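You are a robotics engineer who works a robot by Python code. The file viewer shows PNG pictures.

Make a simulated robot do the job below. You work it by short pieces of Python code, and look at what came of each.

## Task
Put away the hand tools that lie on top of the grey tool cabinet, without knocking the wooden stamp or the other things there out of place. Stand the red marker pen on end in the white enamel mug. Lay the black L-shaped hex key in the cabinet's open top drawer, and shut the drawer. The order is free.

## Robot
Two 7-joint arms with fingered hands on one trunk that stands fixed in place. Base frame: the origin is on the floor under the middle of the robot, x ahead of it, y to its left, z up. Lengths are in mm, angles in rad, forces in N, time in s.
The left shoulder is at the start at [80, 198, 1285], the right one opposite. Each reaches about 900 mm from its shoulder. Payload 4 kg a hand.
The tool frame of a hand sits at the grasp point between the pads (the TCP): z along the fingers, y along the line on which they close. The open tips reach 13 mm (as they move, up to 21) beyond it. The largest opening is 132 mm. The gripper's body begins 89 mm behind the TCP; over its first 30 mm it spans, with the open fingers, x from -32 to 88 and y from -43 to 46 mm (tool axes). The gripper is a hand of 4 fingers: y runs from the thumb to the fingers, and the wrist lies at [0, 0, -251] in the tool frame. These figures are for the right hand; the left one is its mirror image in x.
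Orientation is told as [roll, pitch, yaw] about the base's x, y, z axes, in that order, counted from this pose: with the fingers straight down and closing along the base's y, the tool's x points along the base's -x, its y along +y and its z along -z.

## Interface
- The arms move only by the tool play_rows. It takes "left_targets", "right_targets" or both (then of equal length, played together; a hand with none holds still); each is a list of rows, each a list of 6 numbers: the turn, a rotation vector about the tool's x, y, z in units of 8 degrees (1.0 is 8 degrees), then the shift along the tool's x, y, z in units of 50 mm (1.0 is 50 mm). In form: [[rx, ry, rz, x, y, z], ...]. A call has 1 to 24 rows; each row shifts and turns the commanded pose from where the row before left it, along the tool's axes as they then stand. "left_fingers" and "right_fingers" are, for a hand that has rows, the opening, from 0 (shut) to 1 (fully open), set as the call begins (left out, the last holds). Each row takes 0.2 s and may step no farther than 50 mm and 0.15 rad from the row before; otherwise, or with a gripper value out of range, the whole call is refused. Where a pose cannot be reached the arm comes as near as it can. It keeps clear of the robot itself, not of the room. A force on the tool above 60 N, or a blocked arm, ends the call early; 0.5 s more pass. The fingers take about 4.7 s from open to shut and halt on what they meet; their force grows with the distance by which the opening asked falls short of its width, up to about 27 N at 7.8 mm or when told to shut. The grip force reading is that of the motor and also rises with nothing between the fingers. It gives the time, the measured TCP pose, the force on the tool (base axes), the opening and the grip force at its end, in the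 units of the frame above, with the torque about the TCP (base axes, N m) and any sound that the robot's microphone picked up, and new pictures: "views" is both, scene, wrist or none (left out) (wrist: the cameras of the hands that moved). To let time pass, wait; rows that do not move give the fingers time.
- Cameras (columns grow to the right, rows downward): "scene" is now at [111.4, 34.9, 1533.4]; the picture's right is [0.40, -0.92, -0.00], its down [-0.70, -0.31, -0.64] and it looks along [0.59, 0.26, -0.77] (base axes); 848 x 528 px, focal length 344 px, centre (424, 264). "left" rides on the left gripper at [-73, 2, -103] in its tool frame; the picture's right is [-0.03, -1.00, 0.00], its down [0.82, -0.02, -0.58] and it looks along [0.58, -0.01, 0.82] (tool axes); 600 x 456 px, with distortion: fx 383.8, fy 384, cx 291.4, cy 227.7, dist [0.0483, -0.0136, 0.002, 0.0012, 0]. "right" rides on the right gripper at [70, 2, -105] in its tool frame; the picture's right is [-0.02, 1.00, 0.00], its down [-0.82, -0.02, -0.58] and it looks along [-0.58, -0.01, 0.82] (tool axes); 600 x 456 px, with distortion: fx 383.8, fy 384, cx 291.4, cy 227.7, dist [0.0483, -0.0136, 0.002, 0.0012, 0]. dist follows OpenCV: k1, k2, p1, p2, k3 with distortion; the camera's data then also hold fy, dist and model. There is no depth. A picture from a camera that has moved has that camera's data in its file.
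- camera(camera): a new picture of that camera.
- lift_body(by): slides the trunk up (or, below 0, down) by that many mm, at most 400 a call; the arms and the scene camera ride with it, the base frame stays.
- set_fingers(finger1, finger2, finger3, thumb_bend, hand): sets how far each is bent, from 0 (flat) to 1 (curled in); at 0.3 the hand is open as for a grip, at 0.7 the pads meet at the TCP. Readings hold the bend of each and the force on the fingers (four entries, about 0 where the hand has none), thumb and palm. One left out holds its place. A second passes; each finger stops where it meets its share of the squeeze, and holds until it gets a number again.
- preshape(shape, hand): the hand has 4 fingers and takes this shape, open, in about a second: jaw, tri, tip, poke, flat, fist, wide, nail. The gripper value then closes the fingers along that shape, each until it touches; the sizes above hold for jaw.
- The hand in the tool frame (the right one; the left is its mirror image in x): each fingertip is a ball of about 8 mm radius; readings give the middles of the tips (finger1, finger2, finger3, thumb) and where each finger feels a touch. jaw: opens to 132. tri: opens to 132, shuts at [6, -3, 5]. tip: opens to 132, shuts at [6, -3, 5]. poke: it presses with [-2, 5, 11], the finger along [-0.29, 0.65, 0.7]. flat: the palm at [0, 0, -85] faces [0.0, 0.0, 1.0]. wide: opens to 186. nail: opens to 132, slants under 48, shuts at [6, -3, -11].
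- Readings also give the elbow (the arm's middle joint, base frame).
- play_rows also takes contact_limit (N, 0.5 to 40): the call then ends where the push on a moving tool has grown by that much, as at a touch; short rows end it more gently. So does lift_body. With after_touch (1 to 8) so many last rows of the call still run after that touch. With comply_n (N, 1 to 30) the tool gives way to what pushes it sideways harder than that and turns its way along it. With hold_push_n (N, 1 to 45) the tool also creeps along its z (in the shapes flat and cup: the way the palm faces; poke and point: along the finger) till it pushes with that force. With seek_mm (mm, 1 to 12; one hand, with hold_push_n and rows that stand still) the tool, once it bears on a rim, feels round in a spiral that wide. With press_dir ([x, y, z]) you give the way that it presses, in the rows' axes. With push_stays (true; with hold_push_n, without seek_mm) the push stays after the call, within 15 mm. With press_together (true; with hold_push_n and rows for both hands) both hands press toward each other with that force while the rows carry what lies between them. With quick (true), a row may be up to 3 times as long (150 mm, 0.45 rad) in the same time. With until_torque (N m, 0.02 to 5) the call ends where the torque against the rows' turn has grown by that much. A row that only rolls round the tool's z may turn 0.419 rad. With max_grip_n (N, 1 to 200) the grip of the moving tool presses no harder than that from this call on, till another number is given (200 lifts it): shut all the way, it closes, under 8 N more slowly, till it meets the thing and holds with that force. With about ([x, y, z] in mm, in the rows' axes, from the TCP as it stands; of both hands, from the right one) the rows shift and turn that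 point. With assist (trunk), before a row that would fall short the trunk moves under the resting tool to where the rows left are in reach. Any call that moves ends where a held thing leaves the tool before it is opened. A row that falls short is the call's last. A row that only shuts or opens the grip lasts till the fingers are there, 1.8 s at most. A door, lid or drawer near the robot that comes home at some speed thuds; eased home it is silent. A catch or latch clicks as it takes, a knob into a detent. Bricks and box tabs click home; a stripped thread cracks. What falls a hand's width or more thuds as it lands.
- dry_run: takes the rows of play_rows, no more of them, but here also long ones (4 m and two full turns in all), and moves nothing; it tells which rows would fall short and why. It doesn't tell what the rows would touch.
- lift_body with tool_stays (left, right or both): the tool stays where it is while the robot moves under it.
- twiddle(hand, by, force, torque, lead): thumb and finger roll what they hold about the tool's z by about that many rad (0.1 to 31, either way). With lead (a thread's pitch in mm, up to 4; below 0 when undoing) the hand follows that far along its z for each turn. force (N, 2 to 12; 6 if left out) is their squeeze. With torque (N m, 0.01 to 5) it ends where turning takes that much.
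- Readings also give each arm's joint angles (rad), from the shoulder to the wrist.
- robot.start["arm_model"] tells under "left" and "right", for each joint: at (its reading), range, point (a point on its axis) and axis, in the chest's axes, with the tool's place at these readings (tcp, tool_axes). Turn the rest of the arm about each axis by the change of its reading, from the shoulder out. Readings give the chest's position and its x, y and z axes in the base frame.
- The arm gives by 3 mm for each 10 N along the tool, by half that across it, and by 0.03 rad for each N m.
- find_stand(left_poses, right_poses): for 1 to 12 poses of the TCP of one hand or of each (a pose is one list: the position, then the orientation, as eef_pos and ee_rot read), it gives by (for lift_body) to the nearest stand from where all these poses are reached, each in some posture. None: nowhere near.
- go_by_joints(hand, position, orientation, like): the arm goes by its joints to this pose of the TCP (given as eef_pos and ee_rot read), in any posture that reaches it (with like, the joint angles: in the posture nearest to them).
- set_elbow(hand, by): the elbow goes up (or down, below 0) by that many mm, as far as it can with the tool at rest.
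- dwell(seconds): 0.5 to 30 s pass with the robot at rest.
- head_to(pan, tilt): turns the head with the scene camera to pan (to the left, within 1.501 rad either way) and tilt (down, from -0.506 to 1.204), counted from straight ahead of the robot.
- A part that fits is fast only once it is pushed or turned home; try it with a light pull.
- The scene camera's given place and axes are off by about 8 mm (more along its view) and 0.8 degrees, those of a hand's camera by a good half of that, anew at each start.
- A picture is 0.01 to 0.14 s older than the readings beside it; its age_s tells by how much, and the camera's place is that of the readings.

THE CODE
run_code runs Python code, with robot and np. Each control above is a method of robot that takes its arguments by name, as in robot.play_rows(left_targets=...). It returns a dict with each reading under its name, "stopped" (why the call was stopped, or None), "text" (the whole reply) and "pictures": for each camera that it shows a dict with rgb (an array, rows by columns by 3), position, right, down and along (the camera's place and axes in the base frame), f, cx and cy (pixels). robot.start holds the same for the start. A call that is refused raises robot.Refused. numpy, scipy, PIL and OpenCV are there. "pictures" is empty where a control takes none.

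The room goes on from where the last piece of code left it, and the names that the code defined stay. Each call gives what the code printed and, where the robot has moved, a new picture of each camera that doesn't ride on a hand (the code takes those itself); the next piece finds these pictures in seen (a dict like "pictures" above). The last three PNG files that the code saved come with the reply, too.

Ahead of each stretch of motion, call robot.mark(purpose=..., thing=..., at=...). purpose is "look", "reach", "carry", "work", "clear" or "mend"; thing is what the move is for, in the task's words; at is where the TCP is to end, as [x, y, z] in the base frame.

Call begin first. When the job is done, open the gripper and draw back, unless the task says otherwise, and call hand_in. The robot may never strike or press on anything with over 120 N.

Request:
begin()

```text
The code runs in /workdir/runs/start0.
time: 0.0
left_eef_pos: [490.4, 429.1, 1057.1]
left_ee_rot: [0.002, 0.001, 0.001]
left_force: [0.0, 1.0, 0.3]
left_moment: [-0.01, 0.01, 0.02]
left_finger_gap: 131.8
left_finger_force: 0.1
left_shape: jaw
left_bend: [0.3, 0.3, 0.3, 0.3]
left_finger forces: [0.1, 0.0, 0.0, 0.1, 0.0, 0.0]
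left_fingertips: [[-17.7, 74.1, 4.8], [17.7, 73.8, 4.8], [17.6, -74.4, 4.9], [-17.6, -74.3, 4.5]]
left_joint angles: [0.515, 0.175, 1.672, 0.208, 1.267, -2.831, 2.321]
left_elbow: [234.1, 289.3, 1198.4]
right_eef_pos: [630.2, -89.5, 1058.1]
right_ee_rot: [0.0, 0.001, -0.001]
right_force: [-0.2, -1.0, -0.6]
right_moment: [0.0, 0.0, 0.02]
right_finger_gap: 132.1
right_finger_force: 0.0
right_shape: jaw
right_bend: [0.3, 0.3, 0.3, 0.3]
right_finger forces: [0.0, 0.0, 0.1, 0.1, 0.0, 0.1]
right_fingertips: [[18.0, 73.7, 6.3], [-17.7, 73.3, 4.5], [-17.4, -74.9, 5.8], [18.0, -74.1, 5.1]]
right_joint angles: [-0.192, 0.668, 0.956, 0.438, 1.841, 2.864, 0.463]
right_elbow: [345.5, -147.7, 1197.9]
trunk travel left (down, up): [-694.0, 146.0]
chest position: [4.4, 1.5, 1284.8]
chest axes: [[1.0, 0.0004, -0.003], [-0.0004, 1.0, -0.001], [0.003, 0.001, 1.0]]
head pan, tilt: [0.408, 0.873]
at 0 s; pictures: scene
```

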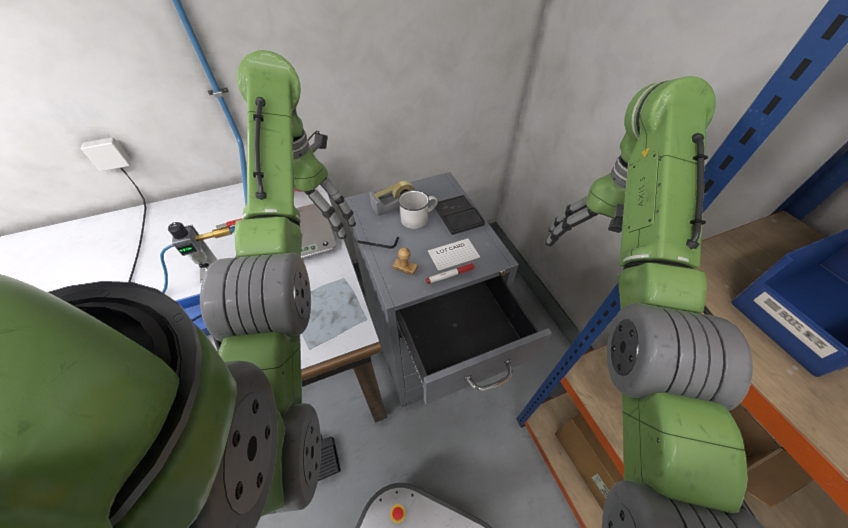

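```python
from PIL import Image
import cv2, json
print(robot.start.keys())
print(robot.start['arm_model'])
P={}
for c in ['scene','left','right']:
    r=robot.camera(camera=c)
    p=r['pictures'][c]; P[c]=p
    print(c,{k:v for k,v in p.items() if k!='rgb'})
s=P['scene']['rgb']
Image.fromarray(s[150:420,320:580]).resize((1300,1350),Image.BICUBIC).save('a.png')
Image.fromarray(P['left']['rgb']).resize((1200,912),Image.BICUBIC).save('l.png')
Image.fromarray(P['right']['rgb']).resize((1200,912),Image.BICUBIC).save('r.png')
```

```text
dict_keys(['stopped', 'text', 'time', 'left_eef_pos', 'left_ee_rot', 'left_force', 'left_moment', 'left_finger_gap', 'left_finger_force', 'left_shape', 'left_bend', 'left_finger forces', 'left_fingertips', 'left_joint angles', 'left_elbow', 'right_eef_pos', 'right_ee_rot', 'right_force', 'right_moment', 'right_finger_gap', 'right_finger_force', 'right_shape', 'right_bend', 'right_finger forces', 'right_fingertips', 'right_joint angles', 'right_elbow', 'trunk travel left (down, up)', 'chest position', 'chest axes', 'head pan, tilt', 'pictures', 'arm_model'])
{'left': {'at': [0.5154, 0.17541, 1.67255, 0.20804, 1.26676, -2.83023, 2.32181], 'range': [[-1.8675, 1.8675], [-1.15192, 2.16421], [-0.45379, 1.65806], [0.03491, 2.56563], [-2.86234, 2.86234], [-2.86234, 2.86234], [-3.00197, 3.00197]], 'point': [[75.8, 196.2, 100.6], [76.1, 196.3, 0.6], [102.1, 210.9, -164.7], [233.8, 285.5, -83.6], [323.6, 336.4, -69.6], [483.0, 426.8, 27.7], [483.4, 426.9, -42.3]], 'axis': [[-0.003, -0.001, 1.0], [0.4929, -0.8701, 0.0006], [0.4929, -0.8701, 0.0006], [0.4929, -0.8701, 0.0006], [-0.7682, -0.4356, -0.4692], [-0.5939, -0.6341, 0.4951], [-0.0058, -0.0025, 1.0]], 'slides': [False, False, False, False, False, False, False], 'tcp': [484.4, 427.4, -223.6], 'tool_axes':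 [[-1.0, 0.0002, -0.0058], [0.0002, 1.0, 0.0025], [0.0058, 0.0025, -1.0]]}, 'right': {'at': [-0.19146, 0.66829, 0.95714, 0.43808, 1.84202, 2.86496, 0.46234], 'range': [[-1.8675, 1.8675], [-1.15192, 2.16421], [-0.45379, 1.65806], [0.03491, 2.56563], [-2.86234, 2.86234], [-2.86234, 2.86234], [-3.00197, 3.00197]], 'point': [[75.8, -198.9, 100.2], [76.1, -198.8, 0.2], [178.7, -178.9, -131.3], [341.2, -147.4, -85.6], [442.4, -127.8, -70.9], [621.6, -93.1, 27.8], [621.9, -93.0, -42.2]], 'axis': [[0.003, 0.001, -1.0], [0.1903, -0.9817, -0.0004], [0.1903, -0.9817, -0.0004], [0.1903, -0.9817, -0.0004], [0.8635, 0.1672, 0.4758], [0.7774, 0.3872, -0.4957], [0.0051, 0.0012, -1.0]], 'slides': [False, False, False, False, False, False, False], 'tcp': [622.8, -92.8, -223.5], 'tool_axes': [[-1.0, -0.0004, -0.0051], [-0.0004, 1.0, 0.0012], [0.0051, 0.0012, -1.0]]}}
scene {'position': array([ 111.4,   34.9, 1533.4]), 'right': array([ 3.983e-01, -9.173e-01, -3.000e-04]), 'down': array([-0.7048, -0.3058, -0.6402]), 'along': array([ 0.5871,  0.2552, -0.7682]), 'f': 344.4, 'cx': 424.0, 'cy': 264.0, 'age_s': 0.035}
left {'position': array([ 563.9,  432.8, 1158.6]), 'right': array([ 0.0262, -0.9997, -0.0014]), 'down': array([-0.8162, -0.0222,  0.5774]), 'along': array([-0.5772, -0.014 , -0.8165]), 'f': 383.8, 'cx': 291.4, 'cy': 227.7, 'fy': 384.0, 'dist': array([ 0.0483, -0.0136,  0.002 ,  0.0012,  0.    ]), 'model': 'radial', 'age_s': 0.038}
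right {'position': array([ 559.9,  -87. , 1162.7]), 'right': array([ 2.530e-02,  9.997e-01, -6.000e-04]), 'down': array([ 0.8169, -0.0203,  0.5765]), 'along': array([ 0.5763, -0.015 , -0.8171]), 'f': 383.8, 'cx': 291.4, 'cy': 227.7, 'fy': 384.0, 'dist': array([ 0.0483, -0.0136,  0.002 ,  0.0012,  0.    ]), 'model': 'radial', 'age_s': 0.028}
at 0 s; pictures: a.png, l.png, r.png
```

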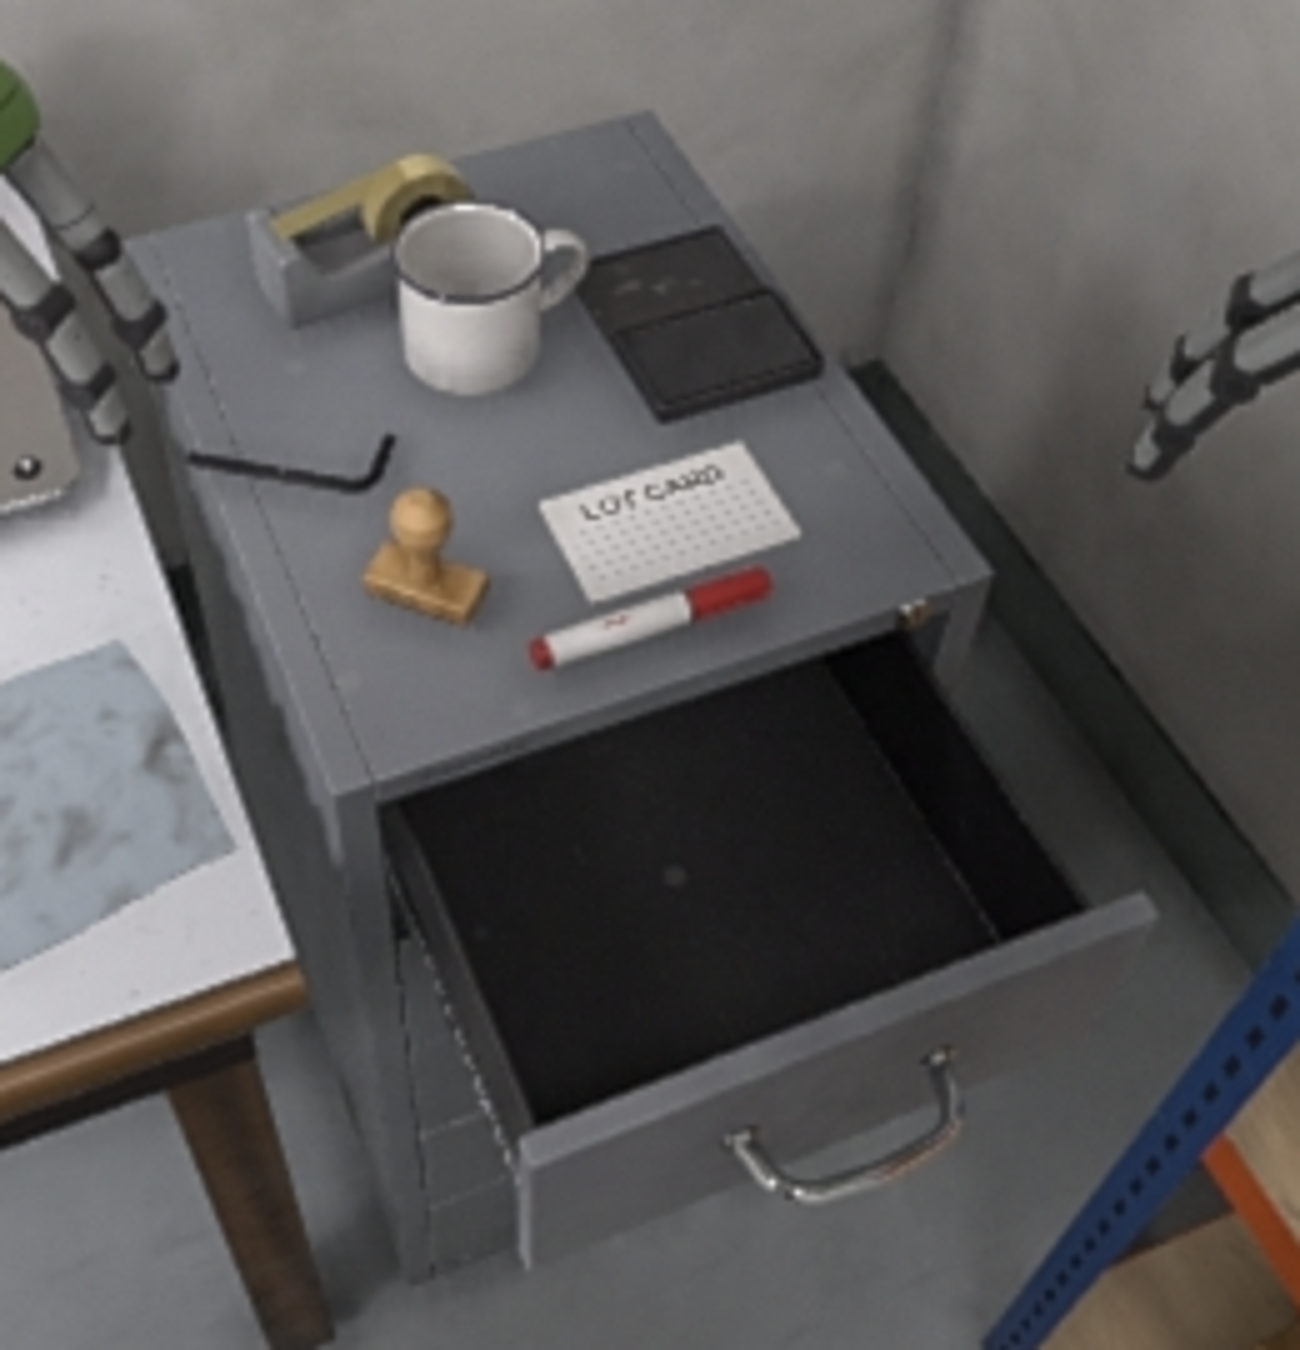

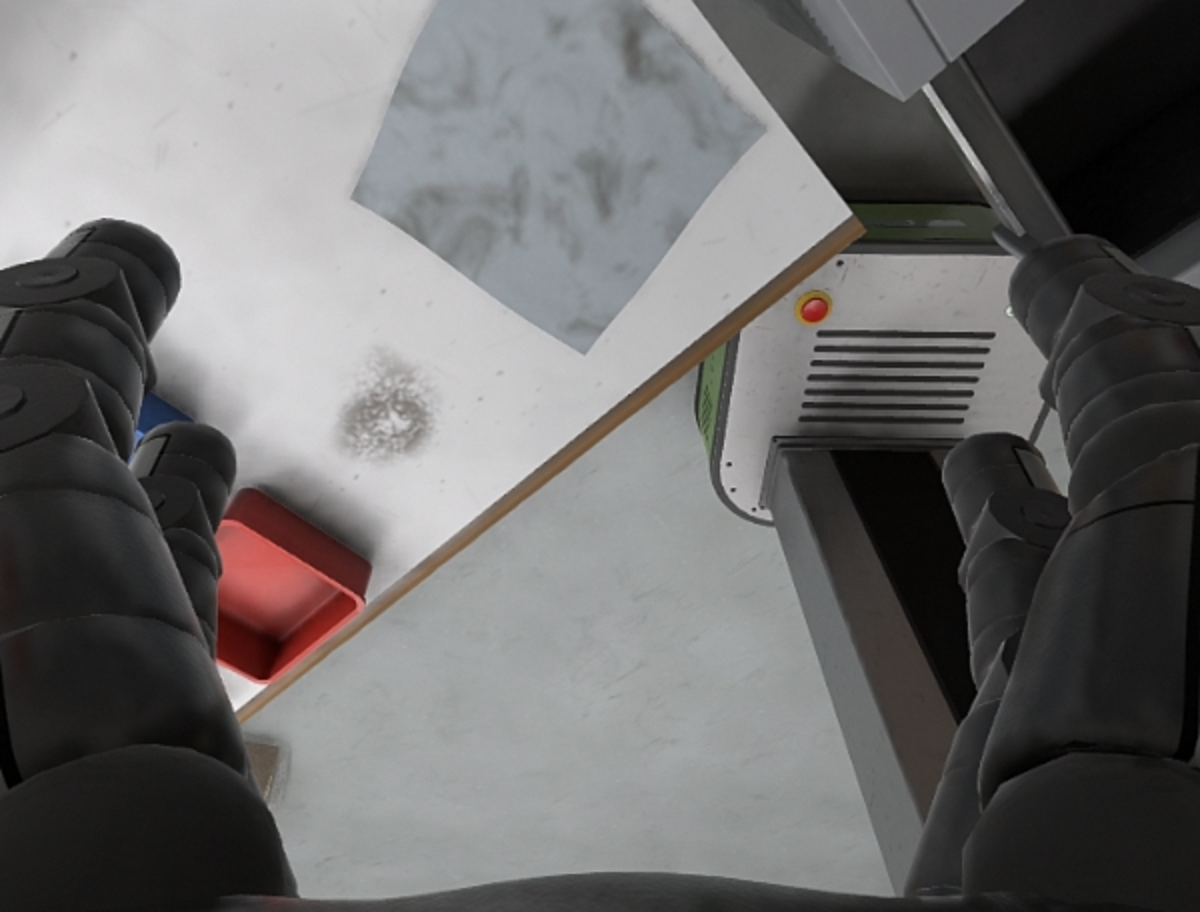

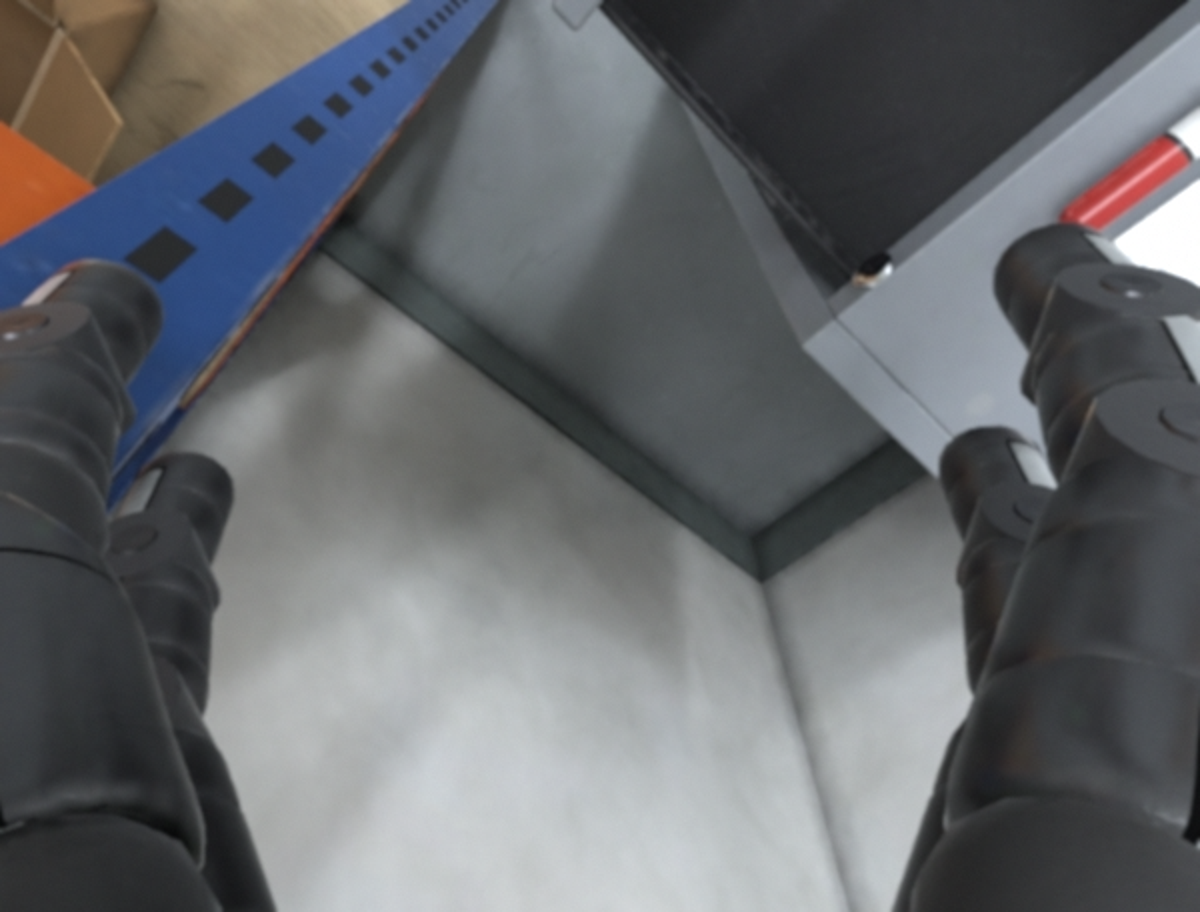

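```python
from scipy.spatial.transform import Rotation as Rot
np.set_printoptions(precision=3,suppress=True,linewidth=160)
def ray(p,u,v):
    if 'dist' in p:
        K=np.array([[p['f'],0,p['cx']],[0,p['fy'],p['cy']],[0,0,1]])
        x,y=cv2.undistortPoints(np.array([[[u,v]]],float),K,np.array(p['dist']))[0,0]
    else:
        x,y=(u-p['cx'])/p['f'],(v-p['cy'])/p['f']
    d=x*np.array(p['right'])+y*np.array(p['down'])+np.array(p['along'])
    return np.array(p['position'],float),d/np.linalg.norm(d)
def onz(p,u,v,z):
    o,d=ray(p,u,v); return o+d*(z-o[2])/d[2]
def proj(p,X):
    X=np.atleast_2d(np.array(X,float))-p['position']
    c=np.c_[X@p['right'],X@p['down'],X@p['along']]
    if 'dist' in p:
        K=np.array([[p['f'],0,p['cx']],[0,p['fy'],p['cy']],[0,0,1]])
        return cv2.projectPoints(c,np.zeros(3),np.zeros(3),K,np.array(p['dist']))[0][:,0]
    return np.c_[c[:,0]/c[:,2]*p['f']+p['cx'],c[:,1]/c[:,2]*p['f']+p['cy']]
def tri(*obs):
    A=np.zeros((3,3));b=np.zeros(3);rs=[]
    for p,u,v in obs:
        o,d=ray(p,u,v);M=np.eye(3)-np.outer(d,d);A+=M;b+=M@o;rs.append((o,M))
    X=np.linalg.solve(A,b)
    return X,[round(float(np.linalg.norm(M@(X-o))),1) for o,M in rs]
S=P['scene']
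def zs(u,v): return (S,320+(u+.5)/5-.5,150+(v+.5)/5-.5)
def z2(p,u,v): return (p,(u+.5)/2-.5,(v+.5)/2-.5)
print('FR',tri(zs(992,574),z2(P['right'],803,346)))
print('FL',tri(zs(333,795),z2(P['left'],903,101)))
print('pen red end',tri(zs(770,580),z2(P['right'],1068,220)))
print('pen cap border',tri(zs(690,603),z2(P['right'],1182,147)))
print('drawer R',tri(zs(1158,912),z2(P['right'],577,28)))
print('table corner',tri(zs(297,960),z2(P['left'],850,214)))
```

```text
FR (array([752.895,  30.39 , 810.027]), [12.6, 12.6])
FL (array([498.67 , 301.717, 809.539]), [3.5, 3.5])
pen red end (array([690.463, 137.742, 819.058]), [14.3, 14.3])
pen cap border (array([659.544, 172.474, 819.653]), [12.9, 12.9])
drawer R (array([601.522, -87.448, 794.947]), [3.7, 3.7])
table corner (array([434.832, 293.493, 755.16 ]), [3.6, 3.6])
at 0 s; pictures: none, as the robot has not moved
```

```python
R0=np.diag([-1.,1,-1])
def Rm(rpy): return Rot.from_euler('xyz',rpy).as_matrix()@R0
def rpy(R): return Rot.from_matrix(R@R0.T).as_euler('xyz')
st=robot.start
def tips(r,h): return np.array(r[h+'_eef_pos'])+np.array(r[h+'_fingertips'])@Rm(r[h+'_ee_rot']).T
def crop(p,box,k,pts=(),name='a.png'):
    x0,y0,x1,y1=box
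    im=np.array(Image.fromarray(p['rgb'][y0:y1,x0:x1]).resize(((x1-x0)*k,(y1-y0)*k),Image.BICUBIC))
    if len(pts):
        for i,(u,v) in enumerate(proj(p,pts)):
            c=(int((u-x0+.5)*k),int((v-y0+.5)*k))
            if abs(c[0])<1e4 and abs(c[1])<1e4:
                cv2.circle(im,c,4,(0,255,0),-1); cv2.putText(im,str(i),(c[0]+6,c[1]-6),0,.6,(255,255,0),2)
    Image.fromarray(im).save(name)
print(tips(st,'left'),tips(st,'right'))
crop(S,(280,130,620,290),4,np.r_[tips(st,'left'),tips(st,'right')],'a.png')
crop(P['left'],(0,0,600,456),2,tips(st,'left'),'l.png')
crop(P['right'],(0,0,600,456),2,tips(st,'right'),'r.png')
for n,uv in dict(FL=(333,795),FR=(992,574),BR=(650,110),BL=(122,240),key0=(190,458),keyc=(368,487),key1=(391,436),pen0=(535,655),pen1=(770,580),stamp=(425,595),mugbase=(472,348),card0=(540,500),card1=(740,442),card2=(801,535),card3=(590,602)).items():
    print(n,onz(*zs(*uv),810))
```

```text
[[ 508.021  503.227 1052.431]
 [ 472.622  502.892 1052.465]
 [ 472.869  354.692 1052.069]
 [ 508.07   354.827 1052.434]] [[ 612.267  -15.782 1051.818]
 [ 647.969  -16.218 1053.582]
 [ 647.519 -164.417 1052.283]
 [ 612.121 -163.582 1053.018]]
FL [495.689 303.732 810.   ]
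FR [765.16   39.113 810.   ]
BR [1088.689  361.22   810.   ]
BL [818.826 626.496 810.   ]
key0 [666.557 485.729 810.   ]
keyc [687.185 380.929 810.   ]
key1 [728.8   386.849 810.   ]
pen0 [614.877 246.323 810.   ]
pen1 [712.833 149.027 810.   ]
stamp [628.524 316.896 810.   ]
mugbase [816.109 374.586 810.   ]
card0 [717.033 287.012 810.   ]
card1 [805.483 197.845 810.   ]
card2 [750.699 143.386 810.   ]
card3 [659.543 233.207 810.   ]
at 0 s; pictures: a.png, l.png, r.png
```

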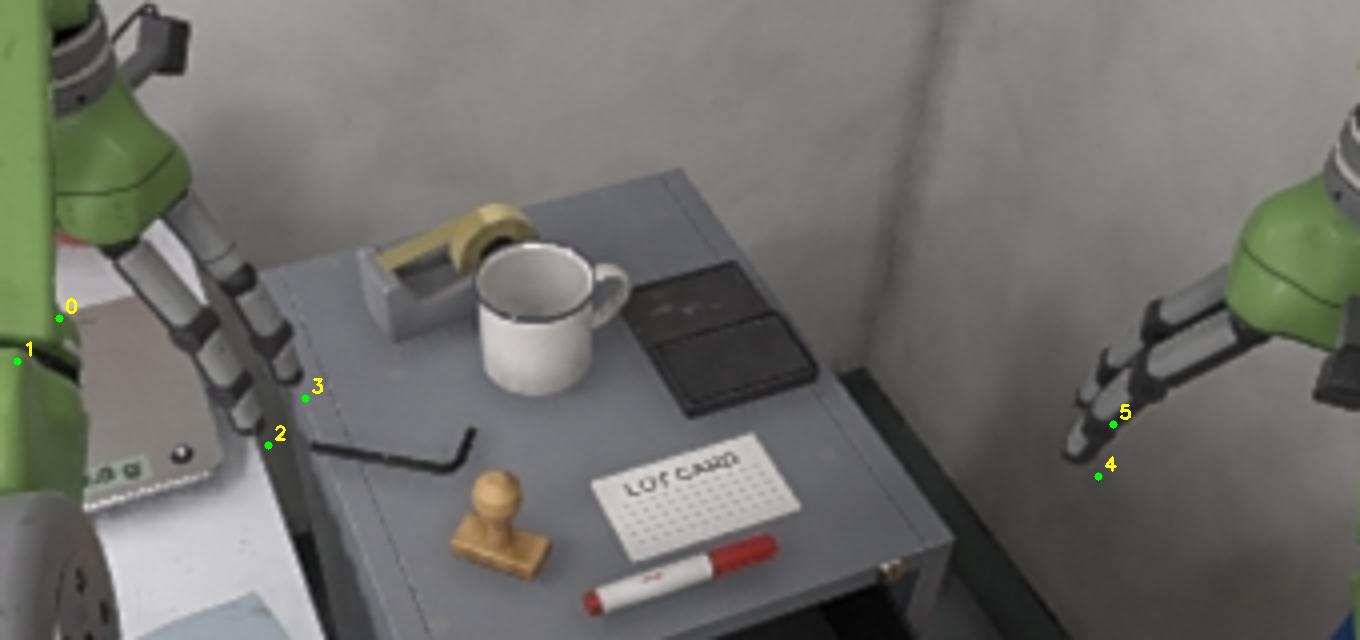

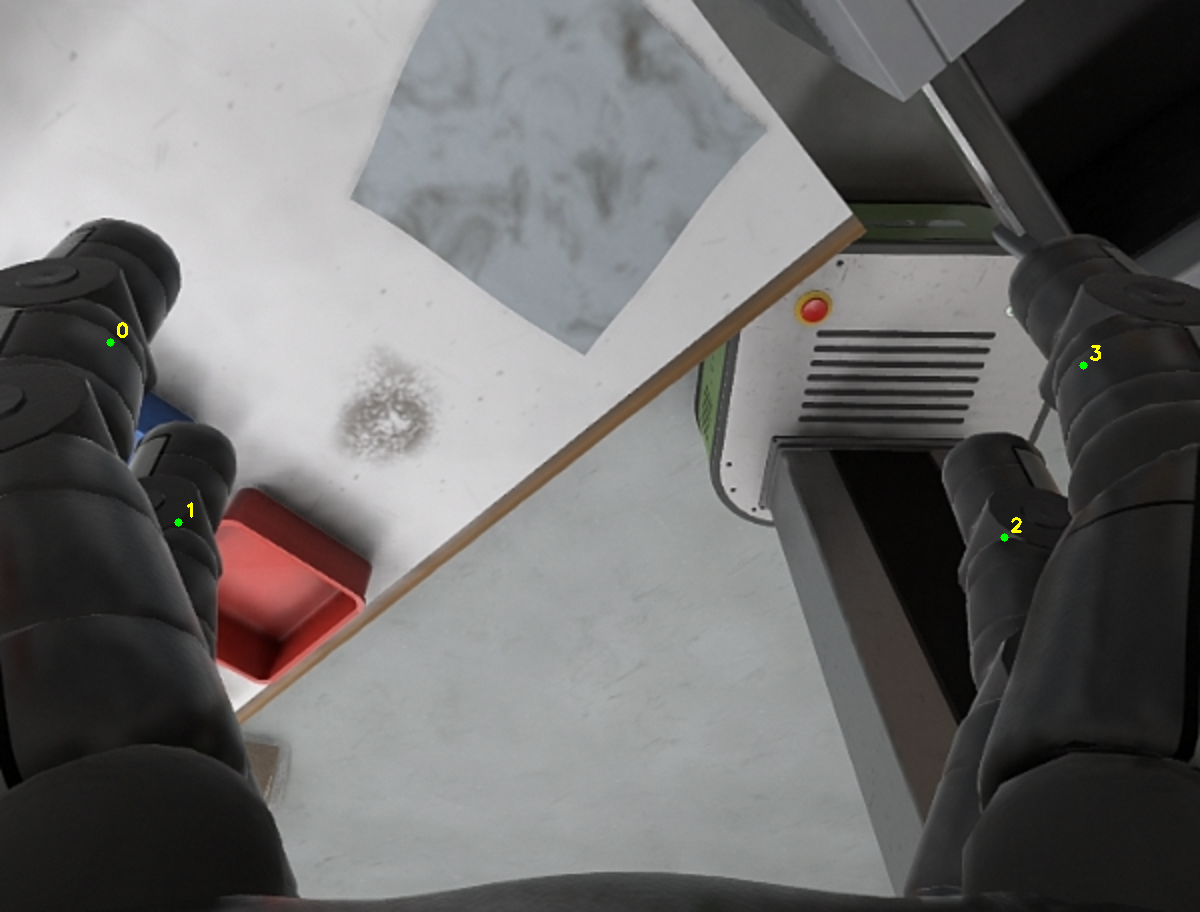

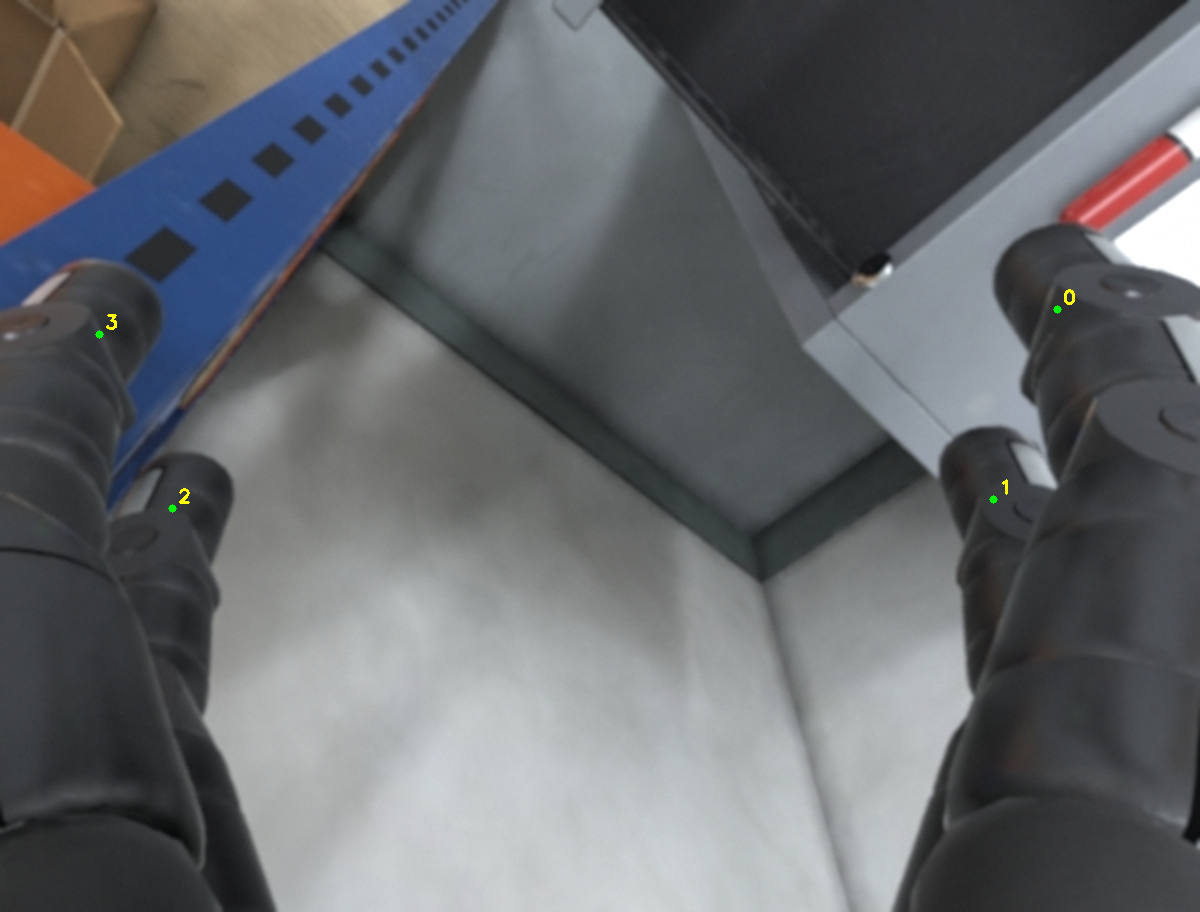

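```python
def tile(p,cu,cv_,half,k,gamma=1.0,step=10):
    x0,y0=int(cu-half),int(cv_-half)
    im=Image.fromarray(p['rgb']).crop((x0,y0,x0+2*half,y0+2*half)).resize((2*half*k,2*half*k),Image.BICUBIC)
    im=(255*(np.array(im)/255.)**gamma).astype(np.uint8).copy()
    for x in range((x0//step+1)*step,x0+2*half,step):
        X=int((x-x0+.5)*k); cv2.line(im,(X,0),(X,8),(255,255,0),1); cv2.putText(im,str(x),(X-12,20),0,.38,(255,255,0),1)
        for y in range((y0//step+1)*step,y0+2*half,step):
            cv2.circle(im,(X,int((y-y0+.5)*k)),1,(0,255,255),-1)
    for y in range((y0//step+1)*step,y0+2*half,step):
        Y=int((y-y0+.5)*k); cv2.line(im,(0,Y),(8,Y),(255,255,0),1); cv2.putText(im,str(y),(10,Y+4),0,.38,(255,255,0),1)
    return im
def sheet(ts,n,name):
    while len(ts)%n: ts.append(np.zeros_like(ts[0]))
    Image.fromarray(np.vstack([np.hstack(ts[i:i+n]) for i in range(0,len(ts),n)])).save(name)
sheet([tile(S,347,228,20,11),tile(S,555,234,20,11),tile(S,392,309,20,11),tile(S,510,268,20,11),tile(S,545,333,20,11),tile(S,426,388,20,11),tile(S,372,335,20,11),tile(S,310,340,20,11),tile(S,398,508,20,11)],3,'a.png')
L0=P['left'];Rr0=P['right']
sheet([tile(L0,60,140,44,5,.6,20),tile(L0,95,235,44,5,.6,20),tile(L0,495,240,44,5,.6,20),tile(L0,535,145,44,5,.6,20),tile(Rr0,50,158,44,5,.6,20),tile(Rr0,92,250,44,5,.6,20),tile(Rr0,495,238,44,5,.6,20),tile(Rr0,528,140,44,5,.6,20),tile(Rr0,420,155,44,5,.8,20)],3,'b.png')
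```

```text
at 0 s; pictures: a.png, b.png
```

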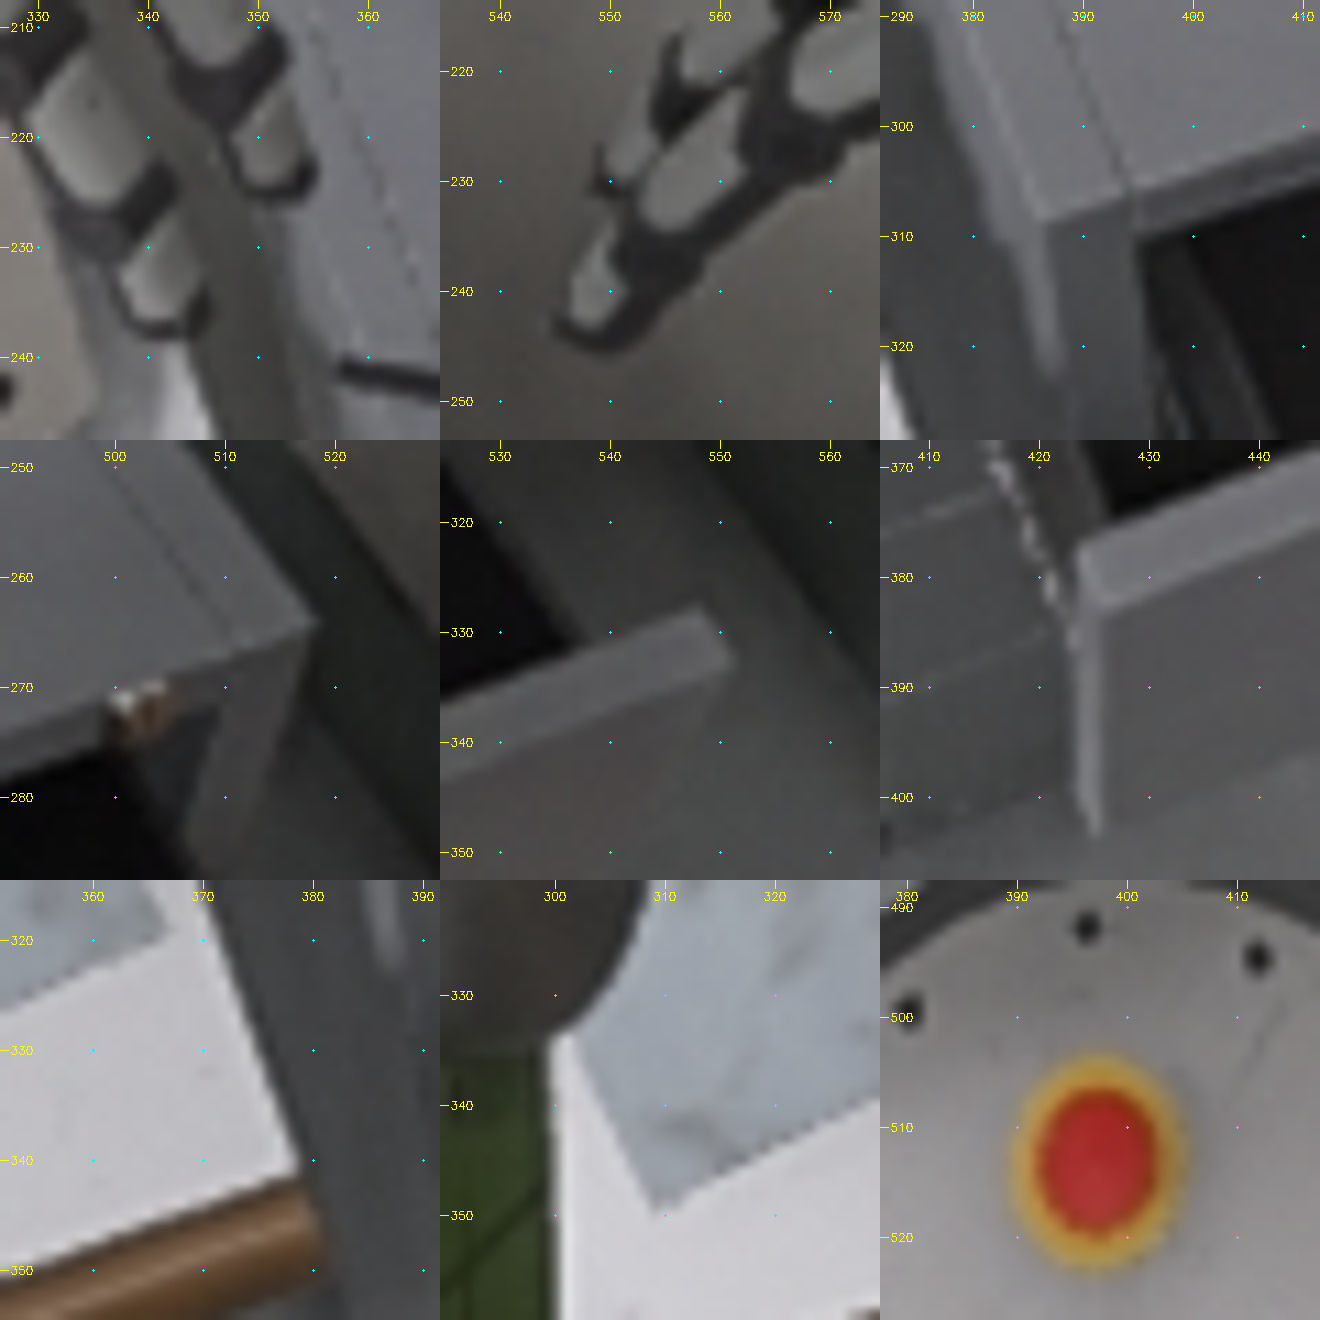

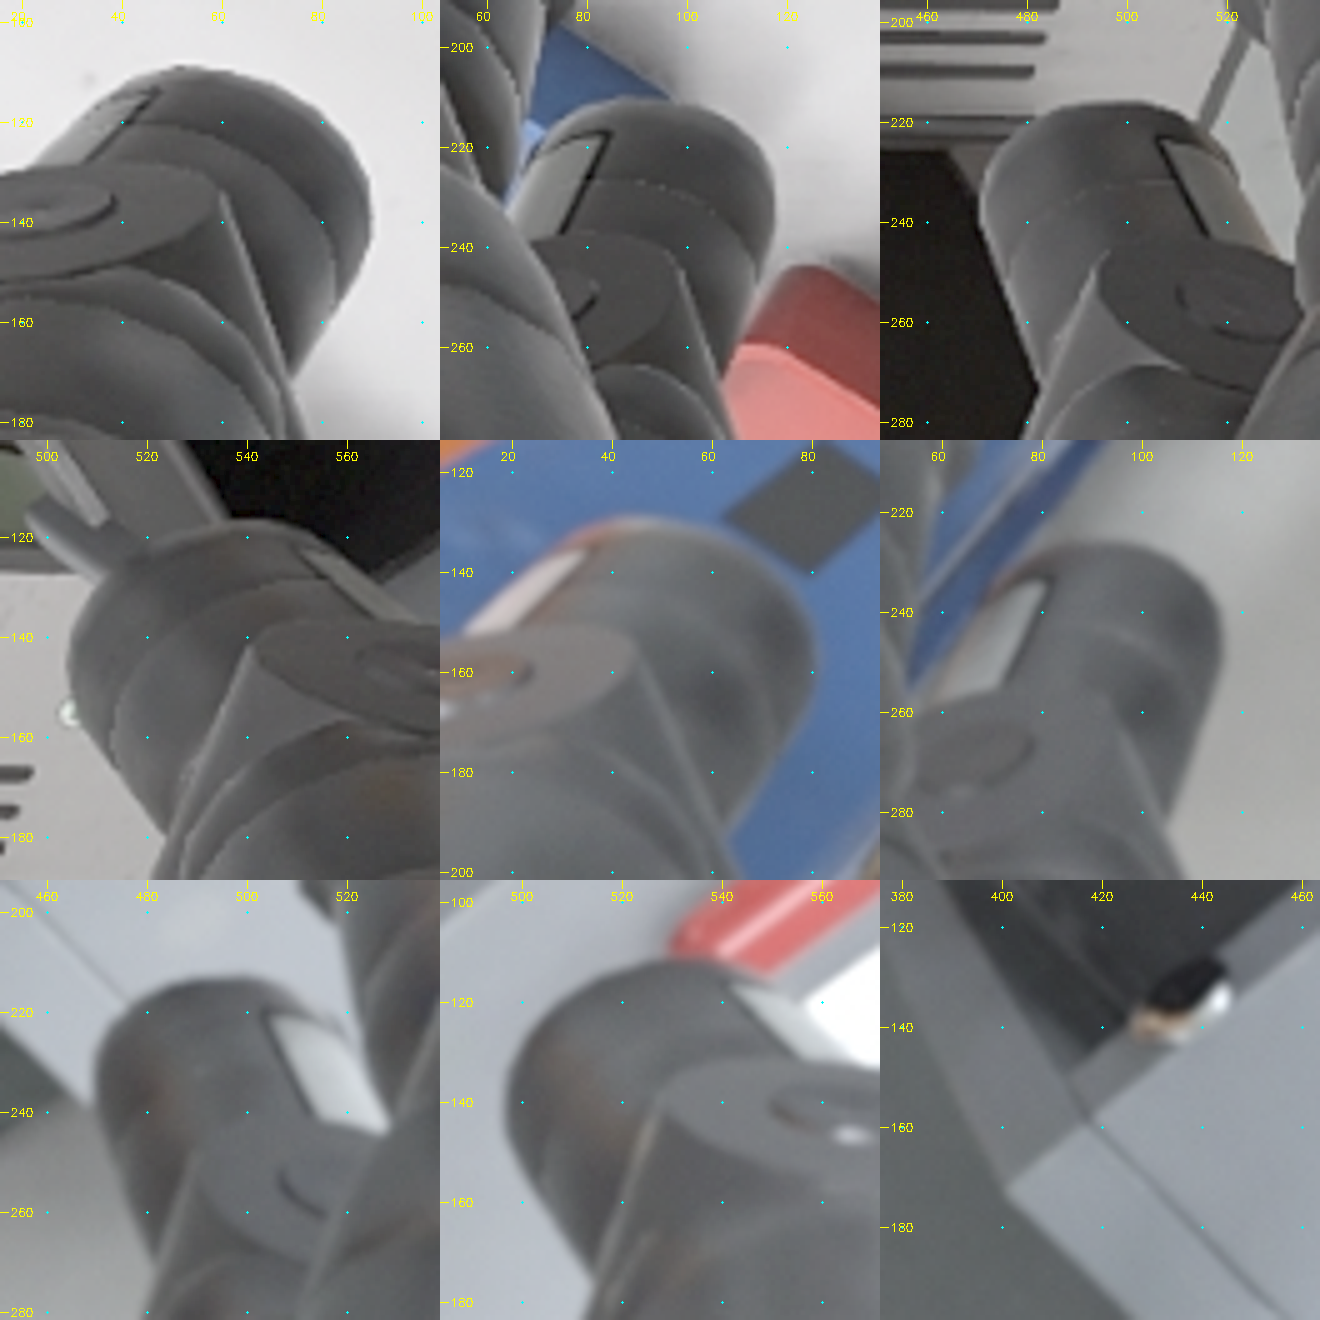

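```python
from scipy.optimize import least_squares
def corr(p,c):
    B=np.c_[p['right'],p['down'],p['along']]
    q=dict(p); q['position']=np.array(p['position'])+B@c[:3]
    B2=B@Rot.from_rotvec(np.radians(c[3:6])).as_matrix()
    q['right'],q['down'],q['along']=B2.T
    return q
V={'S0':('scene',S),'L0':('left',L0),'R0':('right',Rr0)}
tl,tr=tips(st,'left'),tips(st,'right')
known=[('S0',tl[2],341.3,234.3,1),('S0',tl[3],351.5,222.2,1),('S0',tr[0],550.2,241.2,1),('S0',tr[1],553,228.5,1.5),
 ('L0',tl[0],50,146,5),('L0',tl[1],85,239,5),('L0',tl[2],503,245,5),('L0',tl[3],545,153,5),
 ('R0',tr[3],41,165,5),('R0',tr[2],84,255,5),('R0',tr[1],502,242,5),('R0',tr[0],536,148,5)]
obs={'FL':[('S0',386.3,308.6),('L0',451.3,50.2)],'FR':[('S0',518.6,264.2),('R0',400.7,172.8)],
 'FL2':[('S0',394.5,305.5),('L0',474,31)],'FR2':[('S0',511.5,266.6),('R0',418,158.5)],
 'DR':[('S0',551.5,332.5),('R0',276,3.5)],'DR2':[('S0',548,327.6),('R0',288,14.5)],
 'DL2':[('S0',423.3,377),('L0',500,113)],
 'tab':[('S0',378.8,341),('L0',426,107)],'cl1':[('S0',367.3,319.3),('L0',383,63.7)],'cl2':[('S0',309.3,350),('L0',292.5,177)],
 'estop':[('S0',397.3,513.2),('L0',406.5,154)],'capb':[('S0',457.6,270.2),('R0',590.8,73.2)],
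 'BR':[('S0',449.6,171.6)],'BL':[('S0',344,197.6)]}
ontop={'FL':0,'FR':0,'FL2':0,'FR2':0,'BR':0,'BL':0}
def BA(verbose=True):
    names=list(obs); X0=[]
    for n in names:
        X0.append(tri(*[(V[o[0]][1],o[1],o[2]) for o in obs[n]])[0] if len(obs[n])>1 and n not in ontop else onz(V[obs[n][0][0]][1],*obs[n][0][1:3],810))
    x0=np.r_[np.zeros(18),810,np.ravel(X0)]
    def unpack(x):
        return {c:x[6*i:6*i+6] for i,c in enumerate(['scene','left','right'])},x[18],{n:x[19+3*i:22+3*i] for i,n in enumerate(names)}
    def f(x,show=False):
        C,zt,X=unpack(x); Q={k:corr(p,C[c]) for k,(c,p) in V.items()}
        r=[C['scene']/np.array([6,6,10,.6,.6,.6]),C['left']/np.array([3.5,3.5,5,.35,.35,.35]),C['right']/np.array([3.5,3.5,5,.35,.35,.35])]
        for k,Xk,u,v,s_ in known:
            e=proj(Q[k],Xk)[0]-(u,v); r.append(e/s_)
            if show: print('tip',k,e.round(1))
        for n in names:
            es=[]
            for o in obs[n]:
                e=proj(Q[o[0]],X[n])[0]-o[1:3]; r.append(e/(o[3] if len(o)>3 else (.6 if o[0][0]=='S' else 1.))); es.append((o[0],e.round(1).tolist()))
            if n in ontop: r.append([(X[n][2]-zt-ontop[n])/.5])
            if show: print(n,X[n].round(1),es)
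        a=X['FR']-X['FL'];b=X['BL']-X['FL']
        r.append((X['BR']-X['FR']-b)[:2]/5); r.append([a@b/np.linalg.norm(a)/4])
        return np.concatenate(r)
    s=least_squares(f,x0,loss='soft_l1',x_scale='jac')
    if verbose: f(s.x,True)
    cov=np.linalg.pinv(s.jac.T@s.jac)
    print('sd',np.sqrt(np.diag(cov))[:19].round(2))
    return unpack(s.x)
C,ZT,X=BA(); print(C,ZT)
Sc=corr(S,C['scene'])
for n,(u,v,h) in dict(key0=(190,458,3),keyc=(368,487,3),key1=(391,436,3),pen0=(540,655,8),pen1=(768,580,8),stamp=(425,580,15),stamptop=(422,518,55),mugbase=(472,345,0),card0=(540,500,0),card1=(740,442,0),card2=(801,535,0),card3=(590,602,0)).items():
    print(n,onz(Sc,*zs(u,v)[1:],ZT+h))
```

```text
tip S0 [ 0.5 -0.3]
tip S0 [-0.4 -0.3]
tip S0 [ 0.3 -0.4]
tip S0 [ 1.2 -0.7]
tip L0 [ 1.  -1.8]
tip L0 [ 1.2 -0.5]
tip L0 [-0.5  1. ]
tip L0 [-1.8  2.6]
tip R0 [ 2.3 -1.9]
tip R0 [-1.1 -2.7]
tip R0 [-0.2  2.1]
tip R0 [-0.5 -1.8]
FL [489.6 291.8 795.7] [('S0', [-0.0, -0.2]), ('L0', [0.1, 0.1])]
FR [756.   23.2 795.8] [('S0', [-0.2, 0.2]), ('R0', [-0.1, 0.1])]
FL2 [504.8 277.  795.7] [('S0', [-0.2, 0.1]), ('L0', [0.1, -0.1])]
FR2 [740.3  38.7 795.7] [('S0', [-0.1, 0.2]), ('R0', [-0.0, 0.2])]
DR [ 600.  -100.9  770.4] [('S0', [-0.1, -0.1]), ('R0', [-0.2, -0.0])]
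DR2 [608.3 -90.5 772.9] [('S0', [0.0, 0.0]), ('R0', [0.0, 0.0])]
DL2 [399.2 169.  684. ] [('S0', [-5.7, 0.3]), ('L0', [0.8, -0.5])]
tab [424.2 284.1 745.5] [('S0', [-0.1, 0.0]), ('L0', [0.1, -0.0])]
cl1 [467.  338.3 746.8] [('S0', [0.5, -0.1]), ('L0', [-0.3, 0.2])]
cl2 [336.7 426.4 747.5] [('S0', [0.4, 0.0]), ('L0', [-0.4, 0.3])]
estop [141.6 127.9 242.7] [('S0', [0.3, -0.1]), ('L0', [-0.5, 0.3])]
capb [658.9 165.8 811.4] [('S0', [0.1, 0.4]), ('R0', [0.2, 0.2])]
BR [1070.8  339.8  795.7] [('S0', [0.1, -0.1])]
BL [806.7 606.  795.7] [('S0', [-0.1, 0.1])]
sd [4.56 4.64 2.95 0.38 0.33 0.24 1.16 1.26 1.27 0.37 0.29 0.31 1.22 1.41 1.3  0.46 0.31 0.39 2.89]
{'scene': array([ 2.884,  0.513,  3.071, -1.145,  0.422,  0.242]), 'left': array([ 0.32 ,  7.416,  1.157, -0.231, -0.016,  0.046]), 'right': array([-0.182,  0.267,  2.915, -0.453, -0.051,  0.47 ])} 795.7298488833475
key0 [656.004 468.198 798.73 ]
keyc [676.243 364.387 798.73 ]
key1 [716.989 369.58  798.73 ]
pen0 [602.826 228.225 803.73 ]
pen1 [697.104 134.405 803.73 ]
stamp [619.553 301.749 810.73 ]
stamptop [628.05  305.611 850.73 ]
mugbase [807.465 358.511 795.73 ]
card0 [707.98  271.993 795.73 ]
card1 [795.039 182.173 795.73 ]
card2 [741.274 128.495 795.73 ]
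card3 [651.321 219.148 795.73 ]
at 0 s; pictures: none, as the robot has not moved
```

```python
obs['DLb']=[('S0',423.5,400),('L0',499,114)]; del obs['DL2']; del obs['DLb']
C,ZT,X=BA(False); print(C,ZT); Sc=corr(S,C['scene'])
U=(X['FR']-X['FL']);U[2]=0;U/=np.linalg.norm(U);N=np.array([-U[1],U[0],0]);print(U,N)
def cab(p): d=np.array(p)-X['FL']; return np.array([d@U,d@N,p[2]])
print('DR',cab(X['DR']),cab(X['DR2']))
for n,(u,v) in dict(DL=(425.5,383.3),DL2=(423.3,377)).items(): print(n,cab(onz(Sc,u,v,X['DR'][2])))
def onplane(p,u,v,n,d0):
    o,d=ray(p,u,v); return o+d*(d0-o@n)/(d@n)
dn=X['DR']@N
for n,uv in dict(DL=(425.5,383.3),DLbot=(425.5,403.5),h0=zs(741,1138)[1:],h1=zs(938,1056)[1:]).items():
    q=onplane(Sc,*uv,N,dn); print(n,q,cab(q))
hz=onplane(Sc,*zs(741,1138)[1:],N,dn)[2]
q=onz(Sc,*zs(872,1177)[1:],hz);print('bar',q,cab(q))
print('post',onz(Sc,522,425,0))
o,d=ray(Sc,562,381);pp=onz(Sc,522,425,0);t=np.linalg.norm((pp-o)[:2])/np.linalg.norm(d[:2]);print('shelf corner',o+d*t)
q=onplane(Sc,*zs(915,803)[1:],U,X['FR2']@U-18);print('floor edge',cab(q))
am=robot.start['arm_model']
def fk(h,q,chest):
    m=am[h];pts=np.array(m['point']+[m['tcp']],float);ax=np.array(m['axis'],float);T=np.array(m['tool_axes']).T.copy()
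    for i in range(7):
        R=Rot.from_rotvec(ax[i]*(q[i]-m['at'][i])).as_matrix()
        pts[i+1:]=(pts[i+1:]-pts[i])@R.T+pts[i];ax[i+1:]=ax[i+1:]@R.T;T=R@T
    return pts+chest,T
print(fk('left',st['left_joint angles'],np.array(st['chest position'])))
ky=np.radians(-79)
LP=[[669,402,900,0,0,ky],[669,402,793,0,0,ky],[540,130,697,0,0,ky],[680,152,803,0,0,-.785],[680,152,900,0,0,-.785],[815,358,1010,0,-1.2,0],[815,358,910,0,-1.2,0]]
RP=[[430,-25,730,0,-.5,.785],[600,140,730,0,-.5,.785]]
print(robot.find_stand(left_poses=LP,right_poses=RP)['text'])
```

```text
sd [4.69 4.63 2.9  0.38 0.33 0.24 1.17 1.25 1.25 0.37 0.3  0.32 1.22 1.43 1.3  0.47 0.31 0.4  2.93]
{'scene': array([ 4.058,  0.461,  2.739, -1.145,  0.338,  0.199]), 'left': array([ 0.533,  7.381,  1.338, -0.246, -0.103,  0.11 ]), 'right': array([-0.223,  0.228,  2.892, -0.476, -0.028,  0.477])} 795.7458714300976
[ 0.705 -0.709  0.   ] [0.709 0.705 0.   ]
DR [ 356.569 -198.268  770.811] [ 355.136 -185.035  773.291]
DL [  24.644 -200.355  770.811]
DL2 [  25.338 -185.409  770.811]
DL [366.652 134.043 764.437] [  25.52  -198.268  764.437]
DLbot [367.261 133.43  617.16 ] [  26.384 -198.268  617.16 ]
h0 [446.644  53.566 689.107] [ 138.989 -198.268  689.107]
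h1 [525.029 -25.294 692.536] [ 250.179 -198.268  692.536]
bar [453.44  -11.523 689.107] [ 189.944 -239.333  689.107]
post [ 615.919 -199.403    0.   ]
shelf corner [ 614.241 -203.01   515.742]
floor edge [338.501 -39.531 640.856]
(array([[  80.2  ,  197.7  , 1385.4  ],
       [  80.5  ,  197.8  , 1285.4  ],
       [ 106.447,  212.356, 1120.088],
       [ 238.244,  286.942, 1201.042],
       [ 328.077,  337.813, 1214.939],
       [ 487.598,  428.197, 1312.056],
       [ 487.91 ,  428.281, 1242.056],
       [ 488.683,  428.741, 1060.754]]), array([[-1.   ,  0.002,  0.005],
       [ 0.002,  1.   ,  0.002],
       [-0.005,  0.002, -1.   ]]))
by: None
at 0 s; pictures: scene
```

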